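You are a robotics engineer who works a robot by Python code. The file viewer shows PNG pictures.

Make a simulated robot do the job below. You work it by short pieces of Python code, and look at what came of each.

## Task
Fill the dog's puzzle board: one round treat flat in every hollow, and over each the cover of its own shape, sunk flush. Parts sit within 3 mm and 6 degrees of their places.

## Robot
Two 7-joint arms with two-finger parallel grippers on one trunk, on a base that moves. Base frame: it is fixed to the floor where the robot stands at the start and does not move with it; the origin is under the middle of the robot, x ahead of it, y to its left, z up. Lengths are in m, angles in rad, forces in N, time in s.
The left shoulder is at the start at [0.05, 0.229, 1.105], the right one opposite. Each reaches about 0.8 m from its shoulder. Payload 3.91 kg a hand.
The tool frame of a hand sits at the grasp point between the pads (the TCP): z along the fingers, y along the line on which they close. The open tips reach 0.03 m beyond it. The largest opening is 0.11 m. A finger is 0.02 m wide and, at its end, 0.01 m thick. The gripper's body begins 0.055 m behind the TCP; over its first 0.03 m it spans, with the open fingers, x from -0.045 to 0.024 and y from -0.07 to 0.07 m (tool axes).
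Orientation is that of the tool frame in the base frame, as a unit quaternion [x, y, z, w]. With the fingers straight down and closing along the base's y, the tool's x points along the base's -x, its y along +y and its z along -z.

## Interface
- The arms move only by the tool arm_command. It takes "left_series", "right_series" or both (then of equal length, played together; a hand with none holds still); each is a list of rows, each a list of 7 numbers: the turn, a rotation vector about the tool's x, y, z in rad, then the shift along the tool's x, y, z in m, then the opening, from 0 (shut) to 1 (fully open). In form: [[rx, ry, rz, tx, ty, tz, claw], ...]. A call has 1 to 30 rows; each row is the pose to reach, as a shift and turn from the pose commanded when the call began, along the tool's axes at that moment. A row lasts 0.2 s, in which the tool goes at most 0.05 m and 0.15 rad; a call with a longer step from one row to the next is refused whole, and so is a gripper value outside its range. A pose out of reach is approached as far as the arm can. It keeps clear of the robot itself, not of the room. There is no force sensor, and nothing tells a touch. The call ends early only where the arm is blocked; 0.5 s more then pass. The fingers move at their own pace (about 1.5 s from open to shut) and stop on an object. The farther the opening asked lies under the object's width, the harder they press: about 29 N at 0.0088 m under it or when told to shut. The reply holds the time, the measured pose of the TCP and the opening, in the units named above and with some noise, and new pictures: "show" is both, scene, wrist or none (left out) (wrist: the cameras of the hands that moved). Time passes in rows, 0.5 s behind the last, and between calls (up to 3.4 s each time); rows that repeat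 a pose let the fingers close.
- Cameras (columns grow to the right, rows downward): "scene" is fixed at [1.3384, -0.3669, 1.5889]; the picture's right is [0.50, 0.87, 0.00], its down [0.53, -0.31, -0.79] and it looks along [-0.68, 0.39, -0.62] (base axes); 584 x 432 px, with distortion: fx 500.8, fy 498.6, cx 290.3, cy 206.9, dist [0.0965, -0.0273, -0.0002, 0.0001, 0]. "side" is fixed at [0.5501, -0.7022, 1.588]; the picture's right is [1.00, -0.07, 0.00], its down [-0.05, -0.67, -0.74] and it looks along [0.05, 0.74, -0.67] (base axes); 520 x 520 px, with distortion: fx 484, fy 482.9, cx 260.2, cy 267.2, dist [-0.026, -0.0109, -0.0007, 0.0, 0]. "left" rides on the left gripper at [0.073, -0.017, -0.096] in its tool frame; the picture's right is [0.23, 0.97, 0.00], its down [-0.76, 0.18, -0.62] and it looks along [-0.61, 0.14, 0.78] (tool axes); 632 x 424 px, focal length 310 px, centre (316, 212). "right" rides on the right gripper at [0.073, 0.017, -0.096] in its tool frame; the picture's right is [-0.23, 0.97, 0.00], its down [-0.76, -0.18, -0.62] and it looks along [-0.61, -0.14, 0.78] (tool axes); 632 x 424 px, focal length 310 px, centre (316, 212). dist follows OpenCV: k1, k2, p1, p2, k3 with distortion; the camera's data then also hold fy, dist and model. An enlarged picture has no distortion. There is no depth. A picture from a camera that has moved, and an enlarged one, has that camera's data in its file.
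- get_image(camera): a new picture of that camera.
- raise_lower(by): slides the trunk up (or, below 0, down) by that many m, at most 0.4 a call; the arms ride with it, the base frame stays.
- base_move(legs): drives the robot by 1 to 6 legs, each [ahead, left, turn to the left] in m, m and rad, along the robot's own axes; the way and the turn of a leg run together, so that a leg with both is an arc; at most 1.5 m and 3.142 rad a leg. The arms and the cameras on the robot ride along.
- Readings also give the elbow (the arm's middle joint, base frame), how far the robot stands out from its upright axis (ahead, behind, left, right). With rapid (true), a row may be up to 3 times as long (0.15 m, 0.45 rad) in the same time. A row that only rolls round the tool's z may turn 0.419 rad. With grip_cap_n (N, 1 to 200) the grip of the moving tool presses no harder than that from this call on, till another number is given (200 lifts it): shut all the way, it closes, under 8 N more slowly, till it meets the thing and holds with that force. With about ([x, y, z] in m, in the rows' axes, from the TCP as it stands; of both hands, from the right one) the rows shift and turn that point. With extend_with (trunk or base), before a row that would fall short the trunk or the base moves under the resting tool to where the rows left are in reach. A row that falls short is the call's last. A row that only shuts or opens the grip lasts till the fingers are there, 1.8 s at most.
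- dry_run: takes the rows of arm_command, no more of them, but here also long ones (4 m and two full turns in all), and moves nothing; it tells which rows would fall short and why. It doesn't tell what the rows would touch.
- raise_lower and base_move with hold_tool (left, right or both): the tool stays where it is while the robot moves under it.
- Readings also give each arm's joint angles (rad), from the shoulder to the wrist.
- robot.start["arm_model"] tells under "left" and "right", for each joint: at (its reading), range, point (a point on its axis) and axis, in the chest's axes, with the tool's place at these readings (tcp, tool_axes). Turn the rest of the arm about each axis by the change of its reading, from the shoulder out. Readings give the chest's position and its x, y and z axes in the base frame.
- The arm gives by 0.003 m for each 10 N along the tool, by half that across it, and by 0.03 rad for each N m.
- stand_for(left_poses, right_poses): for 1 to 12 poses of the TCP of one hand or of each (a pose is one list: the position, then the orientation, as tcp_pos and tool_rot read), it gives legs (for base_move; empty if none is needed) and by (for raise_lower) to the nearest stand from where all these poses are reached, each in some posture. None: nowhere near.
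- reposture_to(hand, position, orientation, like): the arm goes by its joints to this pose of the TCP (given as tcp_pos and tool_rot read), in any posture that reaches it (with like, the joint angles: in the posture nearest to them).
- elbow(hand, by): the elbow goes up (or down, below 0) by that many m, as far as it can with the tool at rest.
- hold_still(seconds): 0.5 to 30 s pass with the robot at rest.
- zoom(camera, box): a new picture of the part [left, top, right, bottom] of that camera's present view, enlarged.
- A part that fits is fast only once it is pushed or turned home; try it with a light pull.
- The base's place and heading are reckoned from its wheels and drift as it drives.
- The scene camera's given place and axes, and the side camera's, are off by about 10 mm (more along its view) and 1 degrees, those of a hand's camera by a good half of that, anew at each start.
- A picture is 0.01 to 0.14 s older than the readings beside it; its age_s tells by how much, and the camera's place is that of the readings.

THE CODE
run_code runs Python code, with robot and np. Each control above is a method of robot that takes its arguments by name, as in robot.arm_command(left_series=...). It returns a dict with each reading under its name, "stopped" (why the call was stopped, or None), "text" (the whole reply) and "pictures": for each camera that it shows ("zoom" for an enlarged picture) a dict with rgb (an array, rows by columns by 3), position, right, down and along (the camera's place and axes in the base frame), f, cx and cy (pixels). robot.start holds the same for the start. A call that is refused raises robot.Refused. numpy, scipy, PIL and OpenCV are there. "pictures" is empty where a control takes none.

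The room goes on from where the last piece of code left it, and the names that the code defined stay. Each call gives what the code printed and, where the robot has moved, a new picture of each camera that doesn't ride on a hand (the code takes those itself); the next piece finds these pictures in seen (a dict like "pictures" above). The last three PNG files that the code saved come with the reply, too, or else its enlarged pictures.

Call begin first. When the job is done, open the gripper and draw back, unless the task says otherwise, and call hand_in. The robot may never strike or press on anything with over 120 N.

Request:
begin()

```text
The code runs in /workdir/runs/start0.
time_s: 0.0
left_tcp_pos: [0.4452, 0.165, 1.1909]
left_tool_rot: [0.001, 1.0, 0.001, 0.0]
left_width: 0.1099
left_joint angles: [2.262, 0.567, -1.695, 1.433, -1.016, 1.892, -2.22]
left_elbow: [0.2633, 0.3798, 1.278]
right_tcp_pos: [0.3163, -0.1544, 1.1815]
right_tool_rot: [0.0, 1.0, 0.0, 0.0]
right_width: 0.11
right_joint angles: [2.087, 0.707, -1.241, 1.913, -0.918, 2.011, -1.716]
right_elbow: [0.2627, -0.4184, 1.2313]
trunk travel left (down, up): [-0.325, 0.178]
robot x, y, heading: [0.0001, 0.0003, -0.003]
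stands out: [0.493, 0.295, 0.445, 0.482]
chest position: [0.0009, -0.0001, 1.1067]
chest axes: [[1.0, 0.0, 0.0], [0.0, 1.0, 0.0], [0.0, 0.0, 1.0]]
at 0 s; pictures: scene, side
```

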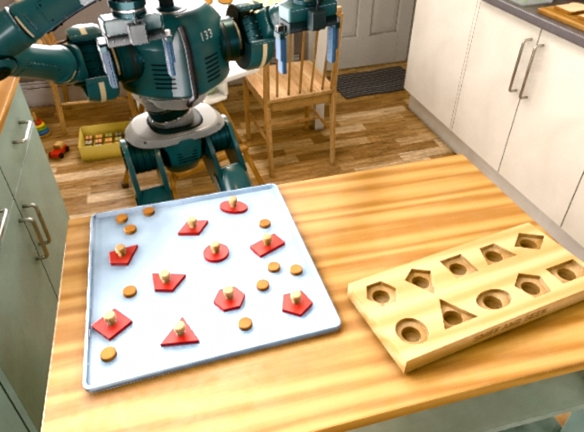

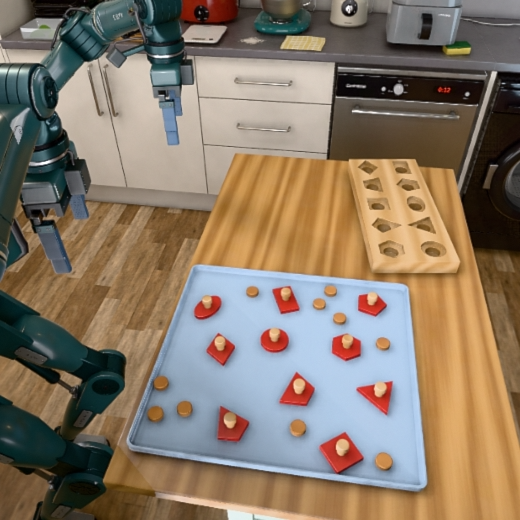

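```python
import numpy as np, cv2, json
from PIL import Image
s=robot.start
for k,v in s.items():
    if k not in('pictures',): print(k, v)
for k,p in s['pictures'].items():
    print(k,{a:(b if a!='rgb' else b.shape) for a,b in p.items()})
z=robot.zoom(camera='side',box=[330,140,480,290]); 
Image.fromarray(z['pictures']['zoom']['rgb']).save('a.png')
print({a:(b if a!='rgb' else b.shape) for a,b in z['pictures']['zoom'].items()})
z=robot.zoom(camera='side',box=[120,230,440,510]); 
Image.fromarray(z['pictures']['zoom']['rgb']).save('b.png')
z=robot.zoom(camera='scene',box=[340,210,584,390]); 
Image.fromarray(z['pictures']['zoom']['rgb']).save('c.png')
```

```text
stopped None
text time_s: 0.0
left_tcp_pos: [0.4452, 0.165, 1.1909]
left_tool_rot: [0.001, 1.0, 0.001, 0.0]
left_width: 0.1099
left_joint angles: [2.262, 0.567, -1.695, 1.433, -1.016, 1.892, -2.22]
left_elbow: [0.2633, 0.3798, 1.278]
right_tcp_pos: [0.3163, -0.1544, 1.1815]
right_tool_rot: [0.0, 1.0, 0.0, 0.0]
right_width: 0.11
right_joint angles: [2.087, 0.707, -1.241, 1.913, -0.918, 2.011, -1.716]
right_elbow: [0.2627, -0.4184, 1.2313]
trunk travel left (down, up): [-0.325, 0.178]
robot x, y, heading: [0.0001, 0.0003, -0.003]
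stands out: [0.493, 0.295, 0.445, 0.482]
chest position: [0.0009, -0.0001, 1.1067]
chest axes: [[1.0, 0.0, 0.0], [0.0, 1.0, 0.0], [0.0, 0.0, 1.0]]
time_s 0.0
left_tcp_pos [0.4452, 0.165, 1.1909]
left_tool_rot [0.001, 1.0, 0.001, 0.0]
left_width 0.1099
left_joint angles [2.262, 0.567, -1.695, 1.433, -1.016, 1.892, -2.22]
left_elbow [0.2633, 0.3798, 1.278]
right_tcp_pos [0.3163, -0.1544, 1.1815]
right_tool_rot [0.0, 1.0, 0.0, 0.0]
right_width 0.11
right_joint angles [2.087, 0.707, -1.241, 1.913, -0.918, 2.011, -1.716]
right_elbow [0.2627, -0.4184, 1.2313]
trunk travel left (down, up) [-0.325, 0.178]
robot x, y, heading [0.0001, 0.0003, -0.003]
stands out [0.493, 0.295, 0.445, 0.482]
chest position [0.0009, -0.0001, 1.1067]
chest axes [[1.0, 0.0, 0.0], [0.0, 1.0, 0.0], [0.0, 0.0, 1.0]]
arm_model {'left': {'at': [2.26264, 0.56653, -1.69524, 1.43239, -1.01631, 1.89229, -2.22076], 'range': [[-1.15192, 2.96706], [-0.40143, 2.56563], [-2.56563, 2.56563], [0.03491, 2.51327], [-2.86234, 2.86234], [-2.00713, 2.00713], [-3.00197, 3.00197]], 'point': [[0.05, 0.1646, 0.0], [0.05, 0.229, 0.0], [0.1104, 0.2789, 0.0501], [0.2612, 0.3786, 0.1718], [0.3279, 0.3191, 0.2121], [0.445, 0.165, 0.2766], [0.445, 0.165, 0.2216]], 'axis': [[0.0, -1.0, 0.0], [-0.638, 0.0, 0.77], [-0.6497, -0.5367, -0.5383], [0.5817, 0.1048, -0.8066], [-0.5742, 0.7552, -0.3161], [0.796, 0.6053, -0.0001], [0.0, 0.0002, 1.0]], 'slides': [False, False, False, False, False, False, False], 'tcp': [0.445, 0.165, 0.0866], 'tool_axes': [[-1.0, -0.0002, 0.0], [-0.0002, 1.0, -0.0002], [0.0, -0.0002, -1.0]]}, 'right': {'at': [2.08654, 0.70686, -1.24023, 1.91236, -0.91804, 2.00992, -1.71583], 'range': [[-1.15192, 2.96706], [-0.40143, 2.56563], [-2.56563, 2.56563], [0.03491, 2.51327], [-2.86234, 2.86234], [-2.00713, 2.00713], [-3.00197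, 3.00197]], 'point': [[0.05, -0.1646, 0.0], [0.05, -0.229, 0.0], [0.1115, -0.2894, 0.0349], [0.2626, -0.4159, 0.128], [0.2901, -0.3374, 0.1798], [0.3169, -0.1548, 0.2667], [0.3169, -0.1547, 0.2117]], 'axis': [[0.0, -1.0, 0.0], [0.4932, 0.0, -0.8699], [0.6615, -0.6494, 0.375], [-0.6498, -0.2468, 0.7189], [0.1311, 0.8952, 0.4259], [-0.9895, 0.1449, 0.0002], [-0.0001, 0.0008, -1.0]], 'slides': [False, False, False, False, False, False, False], 'tcp': [0.3169, -0.1546, 0.0767], 'tool_axes': [[-1.0, 0.0003, 0.0001], [0.0003, 1.0, 0.0008], [-0.0001, 0.0008, -1.0]]}}
scene {'position': array([ 1.3384, -0.3669,  1.5889]), 'right': array([0.4991, 0.8665, 0.    ]), 'down': array([ 0.5347, -0.308 , -0.7869]), 'along': array([-0.6819,  0.3928, -0.6171]), 'f': 500.8, 'cx': 290.3, 'cy': 206.9, 'fy': 498.6, 'dist': array([ 0.0965, -0.0273, -0.0002,  0.0001,  0.    ]), 'model': 'radial', 'age_s': 0.035, 'rgb': (432, 584, 3)}
right {'position': array([ 0.2429, -0.1368,  1.2769]), 'right': array([2.278e-01, 9.737e-01, 6.000e-04]), 'down': array([ 0.7623, -0.1788,  0.622 ]), 'along': array([ 0.6058, -0.1412, -0.783 ]), 'f': 309.6, 'cx': 316.0, 'cy': 212.0, 'age_s': 0.027, 'rgb': (424, 632, 3)}
left {'position': array([0.3729, 0.1482, 1.2891]), 'right': array([-2.269e-01,  9.739e-01, -4.000e-04]), 'down': array([0.7615, 0.1776, 0.6234]), 'along': array([ 0.6072,  0.1412, -0.7819]), 'f': 309.6, 'cx': 316.0, 'cy': 212.0, 'age_s': 0.03, 'rgb': (424, 632, 3)}
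side {'position': array([ 0.5501, -0.7022,  1.588 ]), 'right': array([ 0.9973, -0.0732,  0.    ]), 'down': array([-0.0494, -0.6731, -0.7379]), 'along': array([ 0.054 ,  0.736 , -0.6749]), 'f': 484.0, 'cx': 260.2, 'cy': 267.2, 'fy': 482.9, 'dist': array([-0.026 , -0.0109, -0.0007,  0.    ,  0.    ]), 'model': 'radial', 'age_s': 0.04, 'rgb': (520, 520, 3)}
{'position': array([ 0.5501, -0.7022,  1.588 ]), 'right': array([ 0.9973, -0.0732,  0.    ]), 'down': array([-0.0494, -0.6731, -0.7379]), 'along': array([ 0.054 ,  0.736 , -0.6749]), 'f': 1658.9, 'cx': -239.6, 'cy': 440.5, 'age_s': 0.04, 'rgb': (520, 520, 3)}
at 0 s; pictures: a.png, b.png, c.png
```

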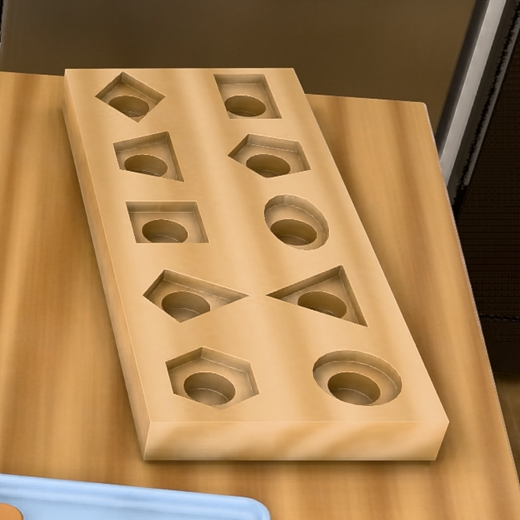

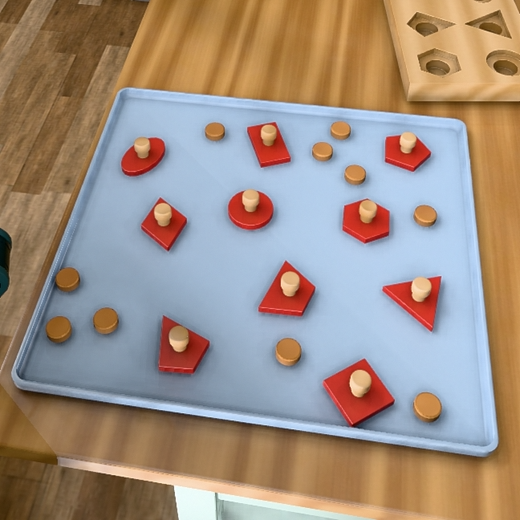

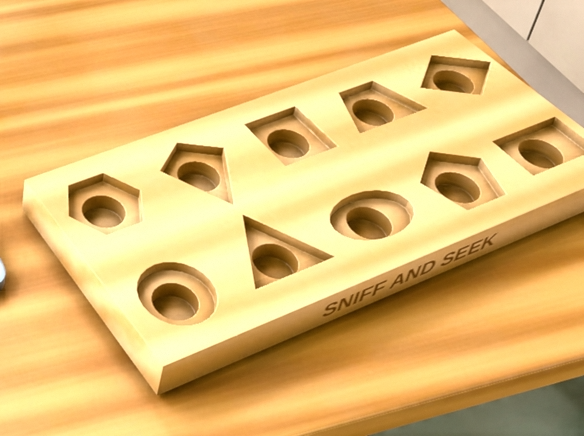

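```python
from scipy.spatial.transform import Rotation as Rot
def ray(p,u,v):
    f=p['f']; fy=p.get('fy',f)
    if 'dist' in p:
        K=np.array([[f,0,p['cx']],[0,fy,p['cy']],[0,0,1]])
        x,y=cv2.undistortPoints(np.array([[[u,v]]],float),K,np.array(p['dist'],float))[0,0]
    else: x,y=(u-p['cx'])/f,(v-p['cy'])/fy
    d=x*p['right']+y*p['down']+p['along']
    return np.array(p['position']),d/np.linalg.norm(d)
def tri(rs):
    A=np.zeros((3,3));b=np.zeros(3)
    for o,d in rs:
        M=np.eye(3)-np.outer(d,d);A+=M;b+=M@o
    X=np.linalg.solve(A,b)
    return X,[round(float(np.linalg.norm(np.cross(X-o,d))),4) for o,d in rs]
def onz(p,u,v,z):
    o,d=ray(p,u,v);return o+d*(z-o[2])/d[2]
def proj(p,X):
    X=np.atleast_2d(X)-p['position']
    zz=X@p['along'];x=X@p['right']/zz;y=X@p['down']/zz
    if 'dist' in p:
        k=p['dist'];r2=x*x+y*y;g=1+k[0]*r2+k[1]*r2*r2;x=x*g;y=y*g
    return np.c_[x*p['f']+p['cx'],y*p.get('fy',p['f'])+p['cy']]
S0=s['pictures']
pairs={'treat far':((108,354),(384,461)),'treat a':((265,223),(252,291)),'tr b':((245,324),(383,343)),'tr c':((121,218),(155,413)),'board c1':((405,364),(459,263)),'board c2':((349,284),(372,264)),'board c3':((530,223),(349,159)),'knob':((215,245),(274,332)),'knob2':((180,325),(380,387))}
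for k,(a,b) in pairs.items():
    print(k,tri([ray(S0['scene'],*a),ray(S0['side'],*b)]))
Image.fromarray(S0['left']['rgb']).save('a.png');Image.fromarray(S0['right']['rgb']).save('b.png')
```

```text
treat far (array([ 0.75752392, -0.37682429,  0.88893755]), [0.0057, 0.0057])
treat a (array([0.58349989, 0.00197347, 0.88207472]), [0.004, 0.004])
tr b (array([ 0.81466291, -0.1578026 ,  0.88887041]), [0.0034, 0.0034])
tr c (array([ 0.40680195, -0.26391882,  0.87866308]), [0.0053, 0.0053])
board c1 (array([1.02205894, 0.01969858, 0.91104546]), [0.001, 0.001])
board c2 (array([0.84056299, 0.04171755, 0.90498474]), [0.0046, 0.0046])
board c3 (array([0.8824099 , 0.46868575, 0.90733154]), [0.0017, 0.0017])
knob (array([ 0.61629252, -0.1278698 ,  0.90275926]), [0.0037, 0.0037])
knob2 (array([ 0.77793684, -0.26060235,  0.9086987 ]), [0.0058, 0.0058])
at 0 s; pictures: a.png, b.png
```

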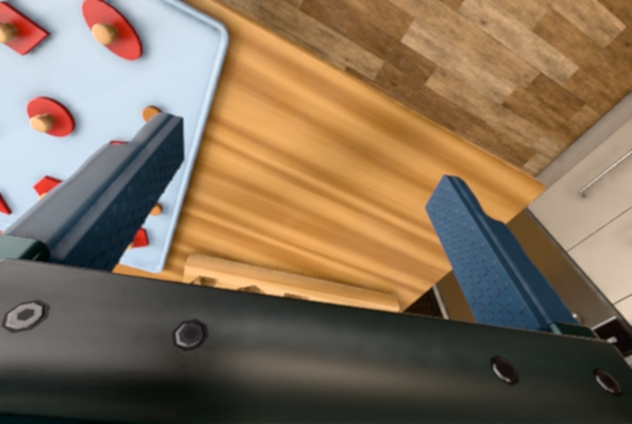

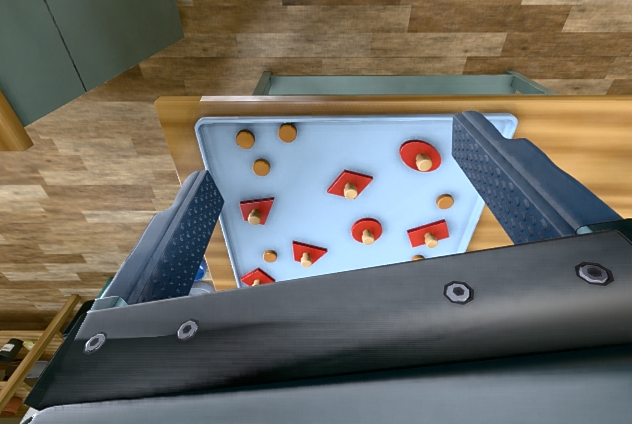

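```python
for nm,uv in {'far left':(235,154),'far right':(453,169),'near left':(104,487),'right low':(519,490),'near':(330,519)}.items(): print(nm,onz(S0['side'],*uv,0.875))
for nm,uv in {'a':(68,215),'b':(462,155),'c':(42,431),'d':(583,372),'e':(330,431)}.items(): print(nm,onz(S0['scene'],*uv,0.875))
for nm,uv in {'corner':(156,97),'edge':(630,97),'shelf l':(265,72),'shelf r':(515,72)}.items(): print(nm,onz(S0['right'],*uv,0.875),onz(S0['right'],*uv,0.15),onz(S0['right'],*uv,0.0))
q=[0,1,0,0]
print(robot.stand_for(left_poses=[[0.88,0.08,0.91]+q,[1.0,0.07,0.91]+q,[0.92,0.42,0.91]+q,[1.03,0.42,0.91]+q]))
print(robot.stand_for(right_poses=[[0.88,0.08,0.91]+q,[1.0,0.07,0.91]+q,[0.92,0.42,0.91]+q,[1.03,0.42,0.91]+q]))
print(robot.stand_for(right_poses=[[0.41,-0.26,0.89]+q,[.76,-0.37,0.89]+q,[0.81,-0.15,0.89]+q,[.58,0.0,0.89]+q]))
z=robot.zoom(camera='side',box=[0,280,240,520]); 
Image.fromarray(z['pictures']['zoom']['rgb']).save('a.png')
z=robot.zoom(camera='scene',box=[60,60,330,260]); 
Image.fromarray(z['pictures']['zoom']['rgb']).save('b.png')
z=robot.zoom(camera='scene',box=[380,300,584,432]); 
Image.fromarray(z['pictures']['zoom']['rgb']).save('c.png')
```

```text
far left [0.56943156 0.57356449 0.875     ]
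far right [1.1806573  0.44621503 0.875     ]
near left [ 0.34355608 -0.38571336  0.875     ]
right low [ 0.95024361 -0.43695714  0.875     ]
near [ 0.66620815 -0.45355961  0.875     ]
a [ 0.32811062 -0.35582472  0.875     ]
b [0.58240584 0.58923472 0.875     ]
c [ 0.82555366 -0.48301473  0.875     ]
d [1.14997245 0.27673674 0.875     ]
e [ 1.03716507 -0.12688621  0.875     ]
corner [ 0.32409216 -0.36580765  0.875     ] [ 0.47055725 -0.77892173  0.15      ] [ 0.50086037 -0.86439361  0.        ]
edge [0.46247612 0.22517351 0.875     ] [0.85857635 0.87814887 0.15      ] [0.94052812 1.01324722 0.        ]
shelf l [ 0.32731745 -0.22015191  0.875     ] [ 0.47960073 -0.37051303  0.15      ] [ 0.51110761 -0.40162223  0.        ]
shelf r [0.39684519 0.07683266 0.875     ] [0.67455175 0.4622113  0.15      ] [0.73200828 0.54194481 0.        ]
{'stopped': None, 'text': 'legs: [[0.3, 0.375, 0.0], [0.0, 0.0, -1.571]]\nby: 0.0', 'legs': [[0.3, 0.375, 0.0], [0.0, 0.0, -1.571]], 'by': 0.0, 'pictures': {}}
{'stopped': None, 'text': 'legs: [[0.3, 0.375, 0.0], [0.0, 0.0, 1.047]]\nby: 0.0', 'legs': [[0.3, 0.375, 0.0], [0.0, 0.0, 1.047]], 'by': 0.0, 'pictures': {}}
{'stopped': None, 'text': 'legs: [[0.225, 0.075, 0.0], [0.0, 0.0, 0.524]]\nby: -0.2', 'legs': [[0.225, 0.075, 0.0], [0.0, 0.0, 0.524]], 'by': -0.2, 'pictures': {}}
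at 0 s; pictures: scene, side, a.png, b.png, c.png
```

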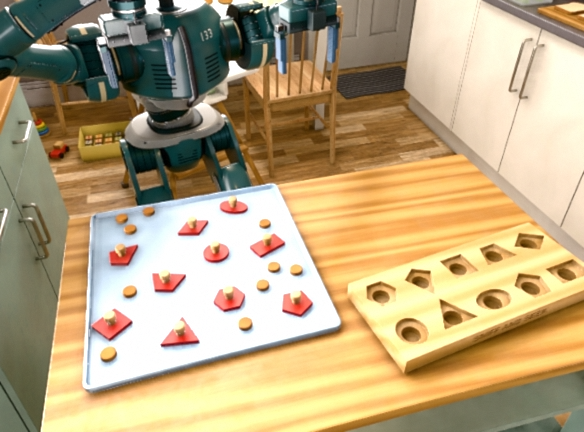

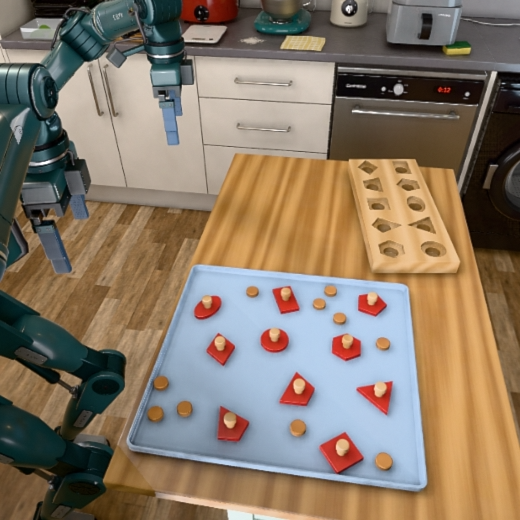

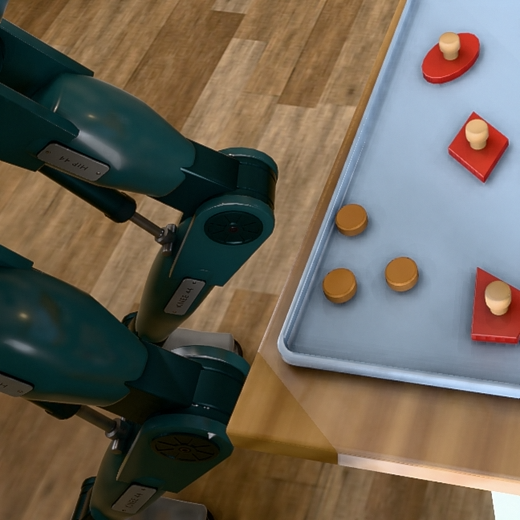

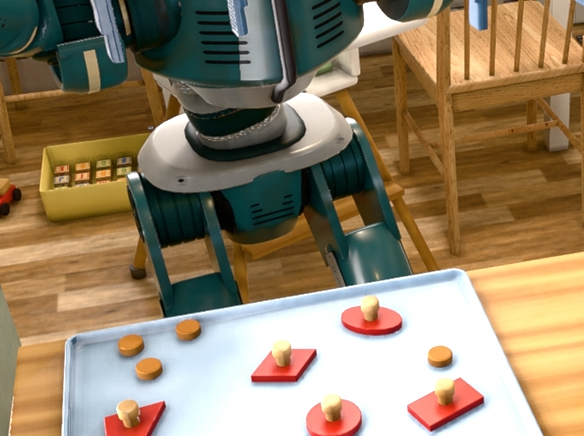

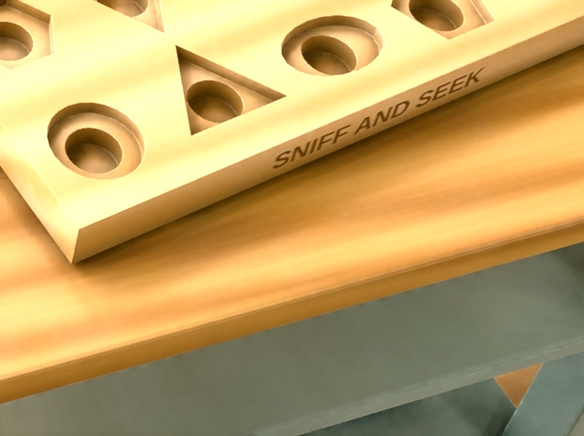

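```python
import time
def onplane(p,u,v,ax,val):
    o,d=ray(p,u,v);return o+d*(val-o[ax])/d[ax]
for uv in [(124,135),(224,118),(175,148),(120,143),(230,120)]:
    print(uv,[np.round(onplane(S0['scene'],*uv,0,x),3) for x in(0,0.05,0.1)])
for uv in [(103,383),(126,375),(88,483),(115,450)]:
    print(uv,[np.round(onplane(S0['side'],*uv,1,y),3) for y in(-0.17,-0.1,0.05,0.1,0.17)])
for uv in [(150,208),(20,195),(215,210),(470,245)]: print('floor',onz(S0['side'],*uv,0))
for uv in [(68,218),(410,110),(470,165),(335,165),(272,180),(165,200),(45,135),(85,160)]: print('floor s',uv,onz(S0['scene'],*uv,0))
print('counter',onz(S0['scene'],18,78,0.9),onz(S0['scene'],0,140,0.9),onz(S0['right'],32,150,0.9))
z=robot.zoom(camera='right',box=[230,20,570,130]); 
Image.fromarray(z['pictures']['zoom']['rgb']).save('a.png')
print(z['text'])
```

```text
(124, 135) [array([ 0.   , -0.146,  0.856]), array([ 0.05 , -0.154,  0.883]), array([ 0.1  , -0.162,  0.911])]
(224, 118) [array([0.   , 0.163, 0.83 ]), array([0.05 , 0.143, 0.859]), array([0.1  , 0.123, 0.887])]
(175, 148) [array([ 0.   , -0.007,  0.771]), array([ 0.05 , -0.021,  0.802]), array([ 0.1  , -0.034,  0.832])]
(120, 143) [array([ 0.   , -0.162,  0.834]), array([ 0.05 , -0.169,  0.862]), array([ 0.1  , -0.177,  0.89 ])]
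(230, 120) [array([0.   , 0.182, 0.818]), array([0.05 , 0.162, 0.847]), array([0.1  , 0.141, 0.876])]
(103, 383) [array([ 0.298, -0.17 ,  0.829]), array([ 0.264, -0.1  ,  0.729]), array([0.193, 0.05 , 0.515]), array([0.17 , 0.1  , 0.443]), array([0.136, 0.17 , 0.343])]
(126, 375) [array([ 0.344, -0.17 ,  0.849]), array([ 0.317, -0.1  ,  0.752]), array([0.259, 0.05 , 0.544]), array([0.239, 0.1  , 0.475]), array([0.212, 0.17 , 0.378])]
(88, 483) [array([ 0.17 , -0.17 ,  0.417]), array([ 0.12 , -0.1  ,  0.263]), array([ 0.013,  0.05 , -0.067]), array([-0.022,  0.1  , -0.177]), array([-0.072,  0.17 , -0.332])]
(115, 450) [array([ 0.267, -0.17 ,  0.573]), array([ 0.23 , -0.1  ,  0.439]), array([0.151, 0.05 , 0.153]), array([0.124, 0.1  , 0.058]), array([ 0.087,  0.17 , -0.076])]
floor [0.09522841 1.56789531 0.        ]
floor [-0.68159131  1.75895545  0.        ]
floor [0.46002311 1.5213662  0.        ]
floor [1.76642966 1.11926595 0.        ]
floor s (68, 218) [-0.8857366  -0.34697836  0.        ]
floor s (410, 110) [-0.93694212  1.87687137  0.        ]
floor s (470, 165) [-0.24352284  1.72202935  0.        ]
floor s (335, 165) [-0.62881698  1.06282808  0.        ]
floor s (272, 180) [-0.67712903  0.67757363  0.        ]
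floor s (165, 200) [-0.79330267  0.10873274  0.        ]
floor s (45, 135) [-1.78963385 -0.30080462  0.        ]
floor s (85, 160) [-1.38497521 -0.15794761  0.        ]
counter [-0.43413518 -0.34627932  0.9       ] [-0.0442161  -0.44074038  0.9       ] [ 0.34424348 -0.55124844  0.9       ]
1.86 times; it has an f, cx and cy of its own
at 0 s; pictures: a.png
```

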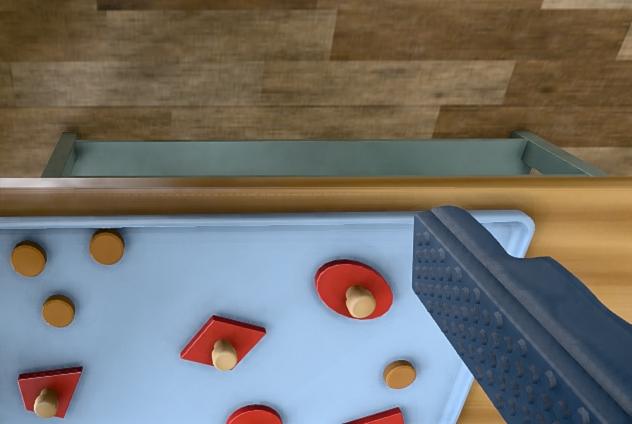

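```python
from scipy.optimize import least_squares
AM=s['arm_model']
def fk(h,qj,full=False):
    m=AM[h];R=np.eye(3);t=np.zeros(3);pts=[]
    for i in range(7):
        a=np.array(m['axis'][i]);a=a/np.linalg.norm(a);p=np.array(m['point'][i])
        pts.append(R@p+t)
        Ri=Rot.from_rotvec(a*(qj[i]-m['at'][i])).as_matrix()
        t=R@(p-Ri@p)+t;R=R@Ri
    P=R@np.array(m['tcp'])+t;Rt=R@np.array(m['tool_axes']).T
    return (P,Rt,pts) if full else (P,Rt)
TH=-0.253
U=np.array([np.cos(TH),np.sin(TH)]);V=np.array([-np.sin(TH),np.cos(TH)])
uv=lambda X:np.array([X[:2]@U,X[:2]@V])
side=S0['side']
cov0={'ellipse':(207,306),'rect':(286,300),'pent':(372,304),'rhomb':(220,349),'circle':(274,340),'hex':(346,347),'kite':(298,391),'tri':(379,395),'trap':(231,426),'square':(341,453)}
tr0=[(252,291),(330,290),(319,303),(339,318),(383,343),(161,382),(185,408),(155,413),(298,427),(384,461)]
hol0={'hex':(391,248),'kite':(385,225),'rect':(378,204),'trap':(372,185),'rhomb':(367,167),'circle':(433,248),'tri':(424,225),'ellipse':(415,204),'pent':(407,185),'square':(401,167)}
for k in cov0: print(k,np.round(uv(onz(side,*cov0[k],0.885)),3),np.round(uv(onz(side,*hol0[k],0.907)),3))
for t in tr0: print(np.round(uv(onz(side,*t,0.885)),3))
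P,Rt,pts=fk('right',AM['right']['at'],True)
print(np.linalg.norm(pts[3]-pts[1]),np.linalg.norm(pts[5]-pts[3]))
q=np.array(AM['right']['at']);
for e in (0.035,0.2,0.4,0.6,0.8,2.0,2.5):
    q[3]=e;pts=fk('right',q,True)[2];print(e,np.linalg.norm(pts[5]-pts[1]))
```

```text
ellipse [0.488 0.083] [0.906 0.483]
rect [0.639 0.127] [0.817 0.467]
pent [0.809 0.147] [0.89  0.567]
rhomb [ 0.539 -0.016] [0.787 0.638]
circle [0.632 0.022] [0.936 0.319]
hex [0.764 0.029] [0.845 0.303]
kite [ 0.689 -0.079] [0.833 0.384]
tri [ 0.823 -0.063] [0.922 0.401]
trap [ 0.592 -0.162] [0.802 0.55 ]
square [ 0.767 -0.177] [0.878 0.655]
[0.567 0.14 ]
[0.724 0.171]
[0.705 0.131]
[0.747 0.098]
[0.83  0.051]
[ 0.456 -0.103]
[ 0.511 -0.145]
[ 0.466 -0.162]
[ 0.697 -0.145]
[ 0.831 -0.178]
0.31066761981255786 0.3005983865558829
0.035 0.6105594313831176
0.2 0.6109043142532672
0.4 0.6057544631867766
0.6 0.5945538212995913
0.8 0.57741440074025
2.0 0.36336274463065615
2.5 0.23054200717674364
at 0 s; pictures: none, as the robot has not moved
```

```python
def Rdown(yaw): # yaw 0: tool x = -base x
    return Rot.from_euler('z',yaw).as_matrix()@np.diag([-1.,1,-1])
def ik(h,P,R,q0,w=0.002):
    lo,hi=np.array(AM[h]['range']).T
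    def f(q):
        p,r=fk(h,q);return np.r_[p-P,0.2*Rot.from_matrix(r@R.T).as_rotvec(),w*(q-q0)]
    r=least_squares(f,np.clip(q0,lo+.06,hi-.06),bounds=(lo+.05,hi-.05),max_nfev=60)
    return r.x,np.linalg.norm(r.fun[:6])
def tb(bu,bv,phi,p,z,cz=1.15):
    d=np.array(p)-[bu,bv];c,s_=np.cos(phi),np.sin(phi)
    return np.array([c*d[0]+s_*d[1],-s_*d[0]+c*d[1],z-cz])
C={k:uv(onz(side,*cov0[k],0.885)) for k in cov0};H={k:uv(onz(side,*hol0[k],0.907)) for k in cov0};T=[uv(onz(side,*t,0.885)) for t in tr0]
q0=np.array(AM['right']['at'])
for bu,bv,ph in [(0.215,0.33,40),(0.215,0.52,40),(0.2,0.45,50)]:
    print('stand',bu,bv,ph)
    for nm,p in [('H'+k,H[k]) for k in H]+[('C'+k,C[k]) for k in C]+[('T%d'%i,t) for i,t in enumerate(T)]:
        P=tb(bu,bv,np.radians(ph),p,0.92)
        q,e=ik('right',P,Rdown(0),q0)
        print(nm,round(e,3),np.round(q,1),end=' | ')
    print()
```

```text
stand 0.215 0.33 40
Hellipse 0.001 [ 1.5  0.5 -1.6  0.7 -1.5  1.5 -3. ] | Hrect 0.0 [ 1.6  0.8 -1.7  1.3 -1.6  1.5 -2.6] | Hpent 0.012 [ 1.5  0.2 -1.6  0.4 -1.6  1.5 -3. ] | Hrhomb 0.0 [ 1.5  0.1 -1.7  0.6 -1.5  1.5 -2.7] | Hcircle 0.016 [ 1.5  1.  -1.7  1.1 -1.6  1.4 -3. ] | Hhex 0.0 [ 1.6  1.2 -1.7  1.6 -1.6  1.4 -2.8] | Hkite 0.0 [ 1.6  1.  -1.7  1.5 -1.6  1.5 -2.7] | Htri 0.004 [ 1.5  0.8 -1.6  0.9 -1.6  1.5 -3. ] | Htrap 0.0 [ 1.6  0.5 -1.7  1.1 -1.5  1.5 -2.5] | Hsquare 0.043 [ 1.5  0.  -1.6  0.2 -1.6  1.4 -3. ] | Cellipse 0.089 [ 1.4  2.4 -1.8  2.5 -1.6  1.4 -3. ] | Crect 0.0 [ 1.6  2.1 -1.8  2.4 -1.7  1.5 -2.8] | Cpent 0.009 [ 1.2  1.7 -1.3  1.8 -1.6  1.4 -3. ] | Crhomb 0.009 [-0.5  2.5 -1.6  2.4 -1.7 -0.6 -3. ] | Ccircle 0.027 [ 0.3  2.4 -1.3  2.4 -1.6  0.4 -3. ] | Chex 0.043 [ 0.7  2.  -1.2  2.  -1.6  1.1 -3. ] | Ckite 0.0 [-0.3  2.4 -1.4  1.9 -2.8 -0.5 -1.7] | Ctri 0.085 [ 0.2  2.1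 -1.1  1.8 -1.6  0.6 -3. ] | Ctrap 0.0 [-0.   2.3 -1.8  1.8 -2.7 -0.6 -2.1] | Csquare 0.0 [-0.4  2.1 -1.4  1.3 -2.8 -0.9 -1.7] | T0 0.046 [ 1.7  2.2 -1.9  2.5 -1.6  1.6 -2.8] | T1 0.0 [ 1.6  1.8 -1.8  2.1 -1.7  1.5 -2.8] | T2 0.0 [ 1.6  2.  -1.8  2.2 -1.7  1.5 -2.9] | T3 0.013 [ 1.1  1.9 -1.4  2.1 -1.6  1.3 -3. ] | T4 0.049 [ 0.6  1.9 -1.   1.8 -1.6  1.2 -3. ] | T5 0.0 [ 0.1  2.5 -2.2  2.3 -2.5 -0.3 -2.7] | T6 0.0 [ 0.1  2.4 -2.   2.  -2.6 -0.5 -2.4] | T7 0.0 [ 0.2  2.4 -2.2  2.  -2.6 -0.5 -2.5] | T8 0.0 [-0.3  2.3 -1.5  1.6 -2.8 -0.7 -1.8] | T9 0.0 [-0.7  2.  -1.2  0.9 -2.8 -1.1 -1.5] | 
stand 0.215 0.52 40
Hellipse 0.006 [ 1.5  1.1 -1.6  1.3 -1.6  1.5 -3. ] | Hrect 0.0 [ 1.6  1.3 -1.7  1.7 -1.6  1.4 -2.7] | Hpent 0.0 [ 1.6  0.9 -1.7  1.2 -1.5  1.5 -2.9] | Hrhomb 0.0 [ 1.6  0.9 -1.7  1.5 -1.6  1.5 -2.5] | Hcircle 0.056 [ 2.2  1.4 -2.5  1.4 -1.6  1.3 -3. ] | Hhex 0.031 [ 0.5  1.7 -0.7  1.7 -1.6  1.3 -3. ] | Hkite 0.0 [ 1.6  1.5 -1.7  1.7 -1.6  1.4 -3. ] | Htri 0.03 [ 1.7  1.3 -1.9  1.4 -1.6  1.4 -3. ] | Htrap 0.0 [ 1.6  1.1 -1.7  1.7 -1.6  1.5 -2.6] | Hsquare 0.0 [ 1.5  0.7 -1.7  1.  -1.5  1.5 -2.8] | Cellipse 0.0 [ 0.1  2.5 -2.   2.2 -2.6 -0.4 -2.5] | Crect 0.0 [-0.2  2.5 -1.5  2.1 -2.7 -0.4 -1.9] | Cpent 0.076 [ 0.3  2.1 -1.1  1.9 -1.6  0.7 -3. ] | Crhomb 0.0 [ 0.1  2.3 -2.1  1.8 -2.7 -0.6 -2.3] | Ccircle 0.0 [-0.1  2.3 -1.7  1.7 -2.8 -0.6 -2. ] | Chex 0.0 [-0.4  2.2 -1.4  1.3 -2.8 -0.8 -1.7] | Ckite 0.0 [-0.   2.  -1.8  1.1 -2.8 -1.  -1.9] | Ctri 0.002 [-1.   1.7 -0.9  0.3 -2.8 -1.3 -1.6] | Ctrap 0.0 [-0.2  1.7 -2.5  0.8 -1.9 -1.3 -2.3] | Csquare 0.039 [-0.7  1.5 -2.3  0.1 -1.7 -1.4 -1.8] | T0 0.001 [-0.3  2.5 -1.6  2.3 -2.2 -0.4 -2.5] | T1 0.054 [ 0.4  2.3 -1.2  2.1 -1.6  0.6 -3. ] | T2 0.061 [-0.1  2.4 -1.3  2.1 -1.6  0.  -3. ] | T3 0.076 [-0.2  2.4 -1.3  2.  -1.6  0.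  -3. ] | T4 0.105 [-0.1  2.2 -1.2  1.7 -1.6  0.2 -3. ] | T5 0.0 [-0.2  1.8 -2.5  1.4 -1.9 -1.2 -2.8] | T6 0.001 [ 0.6  2.1 -2.5  1.2 -2.8 -0.9 -2.2] | T7 0.028 [ 0.5  2.2 -2.5  1.3 -2.8 -0.8 -2.3] | T8 0.0 [ 0.4  1.7 -2.5  0.5 -2.7 -1.3 -1.9] | T9 0.068 [-0.4  1.6 -1.7  0.1 -2.6 -1.2 -1.6] | 
stand 0.2 0.45 50
Hellipse 0.02 [ 1.6  1.2 -1.8  1.3 -1.6  1.4 -3. ] | Hrect 0.0 [ 1.6  1.4 -1.7  1.7 -1.6  1.4 -2.8] | Hpent 0.005 [ 1.5  1.  -1.6  1.2 -1.6  1.5 -3. ] | Hrhomb 0.0 [ 1.6  0.9 -1.7  1.4 -1.6  1.5 -2.6] | Hcircle 0.067 [ 2.3  1.5 -2.5  1.5 -1.7  1.4 -3. ] | Hhex 0.04 [ 0.7  1.8 -1.   1.8 -1.6  1.2 -3. ] | Hkite 0.011 [ 1.3  1.6 -1.4  1.8 -1.6  1.4 -3. ] | Htri 0.042 [ 2.1  1.4 -2.3  1.4 -1.6  1.3 -3. ] | Htrap 0.0 [ 1.6  1.2 -1.7  1.6 -1.6  1.5 -2.7] | Hsquare 0.002 [ 1.5  0.7 -1.6  0.9 -1.6  1.5 -3. ] | Cellipse 0.001 [ 0.1  2.5 -2.2  2.3 -2.3 -0.3 -3. ] | Crect 0.0 [-0.2  2.5 -1.6  2.2 -2.6 -0.4 -2.1] | Cpent 0.076 [ 0.1  2.3 -1.2  2.  -1.6  0.3 -3. ] | Crhomb 0.0 [ 0.2  2.4 -2.2  1.9 -2.6 -0.5 -2.5] | Ccircle 0.0 [ 0.   2.4 -1.9  1.9 -2.7 -0.5 -2.2] | Chex 0.0 [-0.2  2.2 -1.6  1.5 -2.8 -0.8 -1.8] | Ckite 0.0 [ 0.2  2.1 -2.1  1.3 -2.8 -0.9 -2.1] | Ctri 0.0 [-0.1  1.9 -1.7  0.8 -2.8 -1.1 -1.8] | Ctrap 0.01 [ 0.6  2.2 -2.5  1.2 -2.8 -0.9 -2.3] | Csquare 0.015 [-1.1  1.4 -2.5  0.2 -1.1 -1.5 -1.9] | T0 0.001 [-0.3  2.5 -1.7  2.4 -2.  -0.4 -2.9] | T1 0.051 [-0.   2.4 -1.3  2.2 -1.6  0.1 -3. ] | T2 0.0 [-0.3  2.5 -1.4  2.  -2.7 -0.5 -1.8] | T3 0.0 [-0.3  2.4 -1.4  1.8 -2.8 -0.6 -1.8] | T4 0.0 [-0.4  2.2 -1.4  1.3 -2.8 -0.9 -1.7] | T5 0.0 [ 2.9  1.5  0.4  1.6  1.5  1.4 -0. ] | T6 0.0 [2.9 1.6 0.4 1.4 1.5 1.4 0.2] | T7 0.0 [2.6 1.8 0.5 1.3 1.8 1.6 0.2] | T8 0.0 [ 0.4  1.9 -2.5  0.9 -2.7 -1.1 -2.1] | T9 0.044 [-1.   1.4 -2.3  0.1 -1.4 -1.4 -1.8] |
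at 0 s; pictures: none, as the robot has not moved
```

```python
q0=np.array([1.6,0.7,-1.7,1.3,-1.5,1.5,0.0])
print(np.round(AM['left']['at'],2))
def reachtab(h,bu,bv,ph,cz=1.15):
    print('stand',bu,bv,ph)
    for nm,p in [('H'+k,H[k]) for k in H]+[('C'+k,C[k]) for k in C]+[('T%d'%i,t) for i,t in enumerate(T)]:
        P=tb(bu,bv,np.radians(ph),p,0.92,cz)
        d=P[:2]-np.array([0.05,0.229 if h=='left' else -0.229])
        q,e=ik(h,P,Rdown(np.pi+np.arctan2(d[1],d[0])),q0)
        print(nm,round(np.linalg.norm(d),2),round(e,3),np.round(q,1),end=' | ')
    print()
reachtab('left',0.215,0.05,-35);reachtab('left',0.215,0.25,-35)
z=robot.zoom(camera='left',box=[0,0,180,140]); 
Image.fromarray(z['pictures']['zoom']['rgb']).save('a.png')
z=robot.zoom(camera='right',box=[300,120,480,260]); 
Image.fromarray(z['pictures']['zoom']['rgb']).save('b.png')
```

```text
[ 2.26  0.57 -1.7   1.43 -1.02  1.89 -2.22]
stand 0.215 0.05 -35
Hellipse 0.59 0.0 [ 1.5  1.4 -1.7  0.7 -1.4  1.4  0.3] | Hrect 0.5 0.0 [ 1.6  1.8 -1.7  1.3 -1.5  1.4  0.7] | Hpent 0.62 0.005 [ 1.4  1.3 -1.6  0.1 -1.3  1.5  0.1] | Hrhomb 0.59 0.0 [ 1.6  1.8 -1.8  0.7 -1.4  1.4  0.3] | Hcircle 0.56 0.0 [ 1.6  1.3 -1.7  0.9 -1.5  1.4  0.5] | Hhex 0.47 0.0 [ 1.6  1.6 -1.7  1.5 -1.6  1.4  0.8] | Hkite 0.48 0.0 [ 1.6  1.7 -1.7  1.5 -1.6  1.4  0.7] | Htri 0.57 0.0 [ 1.6  1.4 -1.7  0.9 -1.5  1.4  0.4] | Htrap 0.54 0.0 [ 1.6  1.8 -1.7  1.1 -1.5  1.4  0.6] | Hsquare 0.66 0.039 [ 1.3  1.4 -1.7  0.1 -1.2  1.3  0.1] | Cellipse 0.16 0.055 [ 1.7  0.9 -2.   2.5 -1.5  1.4  1.3] | Crect 0.26 0.0 [ 1.6  1.4 -1.7  2.4 -1.7  1.5  1.2] | Cpent 0.43 0.0 [ 1.6  1.3 -1.7  1.7 -1.6  1.4  0.9] | Crhomb 0.27 0.0 [ 1.5  0.8 -1.7  2.3 -1.7  1.5  1.2] | Ccircle 0.31 0.0 [ 1.6  1.  -1.7  2.2 -1.7  1.5  1.1] | Chex 0.42 0.0 [ 1.6  1.  -1.7  1.8 -1.6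  1.4  0.9] | Ckite 0.42 0.0 [ 1.6  0.7 -1.7  1.8 -1.6  1.4  0.9] | Ctri 0.51 0.0 [ 1.6  0.7 -1.7  1.3 -1.5  1.4  0.6] | Ctrap 0.42 0.0 [ 1.6  0.4 -1.7  1.7 -1.6  1.4  0.9] | Csquare 0.54 0.0 [ 1.6  0.3 -1.7  1.1 -1.5  1.5  0.6] | T0 0.19 0.032 [ 1.7  1.4 -1.9  2.5 -1.6  1.5  1.3] | T1 0.34 0.0 [ 1.6  1.5 -1.7  2.1 -1.6  1.5  1.1] | T2 0.33 0.0 [ 1.6  1.4 -1.7  2.1 -1.6  1.4  1.1] | T3 0.38 0.0 [ 1.6  1.3 -1.7  1.9 -1.6  1.4  1. ] | T4 0.47 0.0 [ 1.6  1.  -1.7  1.5 -1.6  1.4  0.8] | T5 0.32 0.0 [ 1.5  0.3 -1.7  2.2 -1.7  1.5  1.1] | T6 0.37 0.0 [ 1.6  0.3 -1.7  1.9 -1.6  1.5  1. ] | T7 0.38 0.0 [ 1.6  0.2 -1.7  1.9 -1.6  1.5  1. ] | T8 0.47 0.0 [ 1.6  0.5 -1.7  1.5 -1.6  1.4  0.8] | T9 0.59 0.0 [ 1.5  0.2 -1.7  0.7 -1.5  1.5  0.3] | 
stand 0.215 0.25 -35
Hellipse 0.52 0.0 [ 1.6  1.3 -1.7  1.2 -1.5  1.4  0.6] | Hrect 0.43 0.0 [ 1.6  1.6 -1.7  1.7 -1.6  1.4  0.9] | Hpent 0.53 0.0 [ 1.6  1.5 -1.7  1.2 -1.5  1.4  0.6] | Hrhomb 0.46 0.0 [ 1.6  1.9 -1.7  1.6 -1.6  1.4  0.8] | Hcircle 0.56 0.0 [ 1.6  0.9 -1.7  1.  -1.5  1.4  0.5] | Hhex 0.47 0.0 [ 1.6  1.1 -1.7  1.5 -1.6  1.4  0.8] | Hkite 0.45 0.0 [ 1.6  1.3 -1.7  1.6 -1.6  1.4  0.8] | Htri 0.53 0.0 [ 1.6  1.1 -1.7  1.1 -1.5  1.4  0.6] | Htrap 0.44 0.0 [ 1.6  1.8 -1.7  1.7 -1.6  1.4  0.9] | Hsquare 0.55 0.0 [ 1.6  1.6 -1.7  1.  -1.5  1.4  0.5] | Cellipse 0.34 0.0 [ 1.5  0.4 -1.7  2.1 -1.7  1.5  1.1] | Crect 0.38 0.0 [ 1.6  0.7 -1.7  1.9 -1.6  1.4  1. ] | Cpent 0.5 0.0 [ 1.6  0.7 -1.7  1.4 -1.5  1.4  0.7] | Crhomb 0.45 0.0 [ 1.6  0.2 -1.7  1.6 -1.6  1.5  0.8] | Ccircle 0.46 0.0 [ 1.6  0.4 -1.7  1.6 -1.6  1.4  0.8] | Chex 0.53 0.0 [ 1.6  0.4 -1.7  1.1 -1.5  1.4  0.6] | Ckite 0.57 0.0 [ 1.5 -0.  -1.7  0.8 -1.5  1.5  0.4] | Ctri 0.64 0.024 [ 1.5 -0.1 -1.7  0.1 -1.5  1.4  0.1] | Ctrap 0.61 0.007 [ 1.5 -0.4 -1.6  0.5 -1.6  1.5  0.3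] | Csquare 0.7 0.064 [ 1.5 -0.3 -1.7  0.1 -1.5  1.3  0.1] | T0 0.32 0.0 [ 1.6  0.7 -1.7  2.1 -1.7  1.5  1.1] | T1 0.41 0.0 [ 1.6  0.9 -1.7  1.8 -1.6  1.4  0.9] | T2 0.42 0.0 [ 1.6  0.7 -1.7  1.7 -1.6  1.4  0.9] | T3 0.48 0.0 [ 1.6  0.6 -1.7  1.5 -1.6  1.4  0.8] | T4 0.57 0.0 [ 1.6  0.4 -1.7  0.9 -1.5  1.5  0.4] | T5 0.52 0.0 [ 1.6 -0.2 -1.7  1.2 -1.6  1.5  0.6] | T6 0.57 0.0 [ 1.5 -0.3 -1.7  0.9 -1.5  1.5  0.5] | T7 0.58 0.012 [ 1.5 -0.4 -1.6  0.9 -1.7  1.5  0.5] | T8 0.63 0.018 [ 1.5 -0.4 -1.6  0.2 -1.6  1.4  0.1] | T9 0.74 0.093 [ 1.5 -0.2 -1.6  0.1 -1.6  1.2  0.1] |
at 0 s; pictures: a.png, b.png
```

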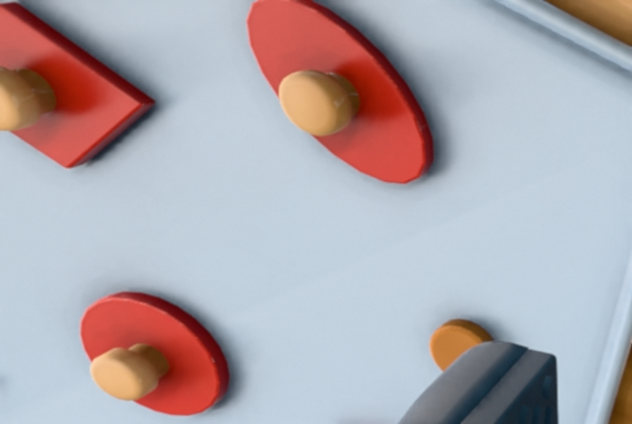

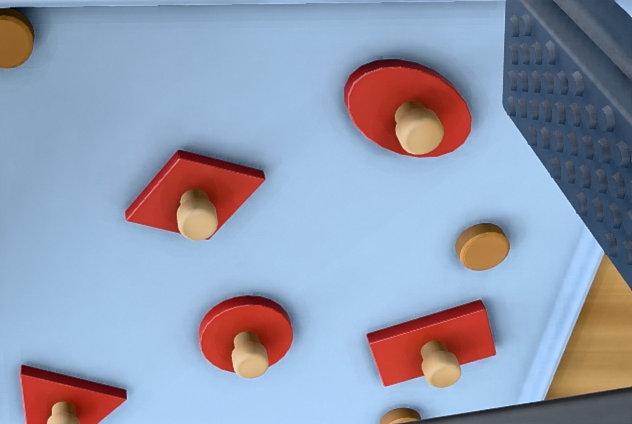

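```python
LAST={}
def upd(r):
    for k,v in r.items():
        if k not in('pictures','text'): LAST[k]=v
    return r
def read(n=1,h='left'):
    Ps=[];Qs=[]
    for i in range(n):
        r=upd(robot.hold_still(seconds=0.5));Ps.append(r[h+'_tcp_pos']);Qs.append(r[h+'_tool_rot'])
    return np.mean(Ps,0),Rot.from_quat(Qs).mean().as_matrix()
for i in range(6):
    r=upd(robot.hold_still(seconds=0.5));print(r['left_tcp_pos'],r['left_tool_rot'],r['left_joint angles'],r['chest position'],r['robot x, y, heading'])
g=robot.get_image(camera='left');print(g.keys(),g['text']);print({a:b for a,b in g['pictures']['left'].items() if a!='rgb'})
g=robot.get_image(camera='left');print({a:b for a,b in g['pictures']['left'].items() if a!='rgb'})
OPEN={'left':1.0,'right':1.0}
def pose(h): return np.array(LAST[h+'_tcp_pos']),Rot.from_quat(LAST[h+'_tool_rot']).as_matrix()
def cmd(h,rows,**kw):
    r=upd(robot.arm_command(**{h+'_series':[[float(x) for x in row] for row in rows]},**kw))
    if r['stopped']: print('STOPPED',r['stopped'])
    return r
def spin(h,ang,rate=0.3):
    n=int(np.ceil(abs(ang)/rate));return cmd(h,[[0,0,ang*(i+1)/n,0,0,0,OPEN[h]] for i in range(n)])
r=spin('right',1.3);print(r['text'])
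Image.fromarray(robot.get_image(camera='right')['pictures']['right']['rgb']).save('a.png')
```

```text
[0.4452, 0.165, 1.1909] [0.001, 1.0, 0.001, 0.0] [2.262, 0.567, -1.695, 1.433, -1.016, 1.892, -2.22] [0.0009, -0.0001, 1.1067] [0.0001, 0.0003, -0.003]
[0.4452, 0.165, 1.1909] [0.001, 1.0, 0.001, 0.0] [2.262, 0.567, -1.695, 1.433, -1.016, 1.892, -2.22] [0.0009, -0.0001, 1.1067] [0.0001, 0.0003, -0.003]
[0.4452, 0.165, 1.1909] [0.001, 1.0, 0.001, 0.0] [2.262, 0.567, -1.695, 1.433, -1.016, 1.892, -2.22] [0.0009, -0.0001, 1.1067] [0.0001, 0.0003, -0.003]
[0.4452, 0.165, 1.1909] [0.001, 1.0, 0.001, 0.0] [2.262, 0.567, -1.695, 1.433, -1.016, 1.892, -2.22] [0.0009, -0.0001, 1.1067] [0.0001, 0.0003, -0.003]
[0.4452, 0.165, 1.1909] [0.001, 1.0, 0.001, 0.0] [2.262, 0.567, -1.695, 1.433, -1.016, 1.892, -2.22] [0.0009, -0.0001, 1.1067] [0.0001, 0.0003, -0.003]
[0.4452, 0.165, 1.1909] [0.001, 1.0, 0.001, 0.0] [2.262, 0.567, -1.695, 1.433, -1.016, 1.892, -2.22] [0.0009, -0.0001, 1.1067] [0.0001, 0.0003, -0.003]
dict_keys(['stopped', 'text', 'taken', 'pictures']) taken
{'position': array([0.3729, 0.1482, 1.2891]), 'right': array([-2.269e-01,  9.739e-01, -4.000e-04]), 'down': array([0.7615, 0.1777, 0.6234]), 'along': array([ 0.6072,  0.1412, -0.7819]), 'f': 309.6, 'cx': 316.0, 'cy': 212.0, 'age_s': 0.033}
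{'position': array([0.3729, 0.1482, 1.2891]), 'right': array([-2.269e-01,  9.739e-01, -4.000e-04]), 'down': array([0.7615, 0.1777, 0.6234]), 'along': array([ 0.6072,  0.1412, -0.7819]), 'f': 309.6, 'cx': 316.0, 'cy': 212.0, 'age_s': 0.033}
time_s: 4.4
left_tcp_pos: [0.4452, 0.1649, 1.1908]
left_tool_rot: [0.001, 1.0, 0.001, 0.0]
left_width: 0.1099
left_joint angles: [2.264, 0.565, -1.695, 1.431, -1.016, 1.894, -2.222]
left_elbow: [0.2601, 0.3795, 1.2764]
right_tcp_pos: [0.3164, -0.1546, 1.1815]
right_tool_rot: [0.606, 0.795, 0.0, -0.002]
right_width: 0.11
right_joint angles: [2.457, 0.735, -1.695, 1.909, -0.785, 1.794, -0.616]
right_elbow: [0.2054, -0.4193, 1.2922]
right joints allow a turn about the tool's z of: [3.84, -2.443]
trunk travel left (down, up): [-0.325, 0.178]
robot x, y, heading: [0.0001, 0.0003, -0.003]
stands out: [0.493, 0.295, 0.445, 0.484]
chest position: [-0.0001, -0.0003, 1.104]
chest axes: [[1.0, 0.0, 0.0], [0.0, 1.0, 0.0001], [0.0, -0.0001, 1.0]]
at 4 s; pictures: scene, side, a.png
```

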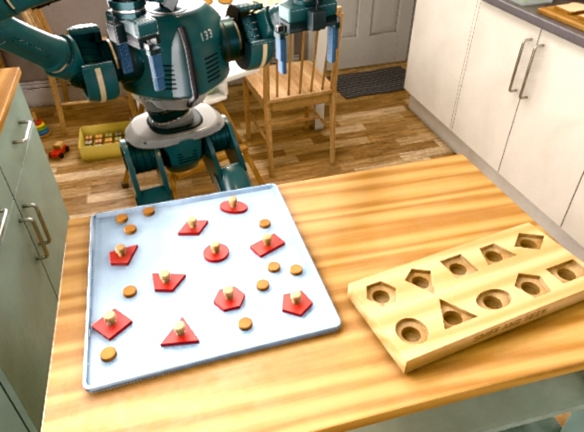

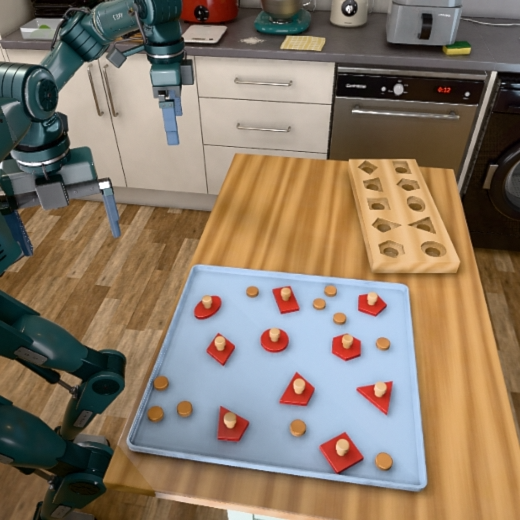

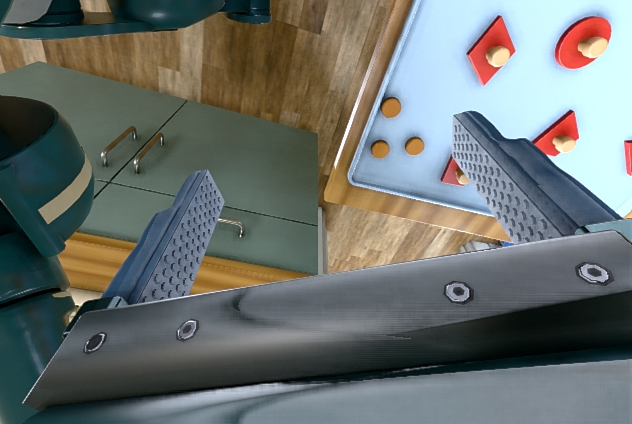

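```python
def rows_to(h,P,R,op=None,v=0.04,w=0.12,frm=None):
    P0,R0=frm if frm is not None else pose(h)
    rv=Rot.from_matrix(R0.T@R).as_rotvec();t=R0.T@(np.array(P)-P0)
    n=max(1,int(np.ceil(max(np.linalg.norm(t)/v,np.linalg.norm(rv)/w))))
    if op is not None: OPEN[h]=op
    return [list(rv*(i+1)/n)+list(t*(i+1)/n)+[OPEN[h]] for i in range(n)]
def move(h,P,R,op=None,v=0.04,w=0.12):
    rows=rows_to(h,P,R,op,v,w)
    while len(rows)>30:
        r=cmd(h,rows[:30])
        if r['stopped']: return r
        rows=rows_to(h,P,R,op,v,w)
    return cmd(h,rows)
def grab(cam,fn=None,box=None):
    p=robot.zoom(camera=cam,box=[float(b) for b in box])['pictures']['zoom'] if box is not None else robot.get_image(camera=cam)['pictures'][cam]
    if fn: Image.fromarray(p['rgb']).save(fn)
    return p
P,R=pose('right')
r=move('right',P+[0,-0.05,0.0],R@Rot.from_rotvec([0,-0.75,0]).as_matrix());print(r['text'])
p=grab('right','a.png')
```

```text
time_s: 6.3
left_tcp_pos: [0.4452, 0.1648, 1.1909]
left_tool_rot: [0.001, 1.0, 0.001, 0.0]
left_width: 0.1099
left_joint angles: [2.262, 0.567, -1.695, 1.433, -1.016, 1.892, -2.22]
left_elbow: [0.26, 0.3797, 1.2719]
right_tcp_pos: [0.3166, -0.2054, 1.1815]
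right_tool_rot: [0.565, 0.74, -0.22, 0.291]
right_width: 0.11
right_joint angles: [2.698, 0.496, -1.979, 2.049, -1.042, 2.021, -0.653]
right_elbow: [0.178, -0.3599, 1.3563]
right joints allow a turn about the tool's z of: [3.84, -2.269]
trunk travel left (down, up): [-0.325, 0.178]
robot x, y, heading: [0.0001, 0.0003, -0.003]
stands out: [0.493, 0.295, 0.445, 0.427]
chest position: [-0.0001, -0.0004, 1.1045]
chest axes: [[1.0, 0.0, 0.0], [0.0, 1.0, 0.0002], [0.0, -0.0002, 1.0]]
at 6 s; pictures: scene, side, a.png
```

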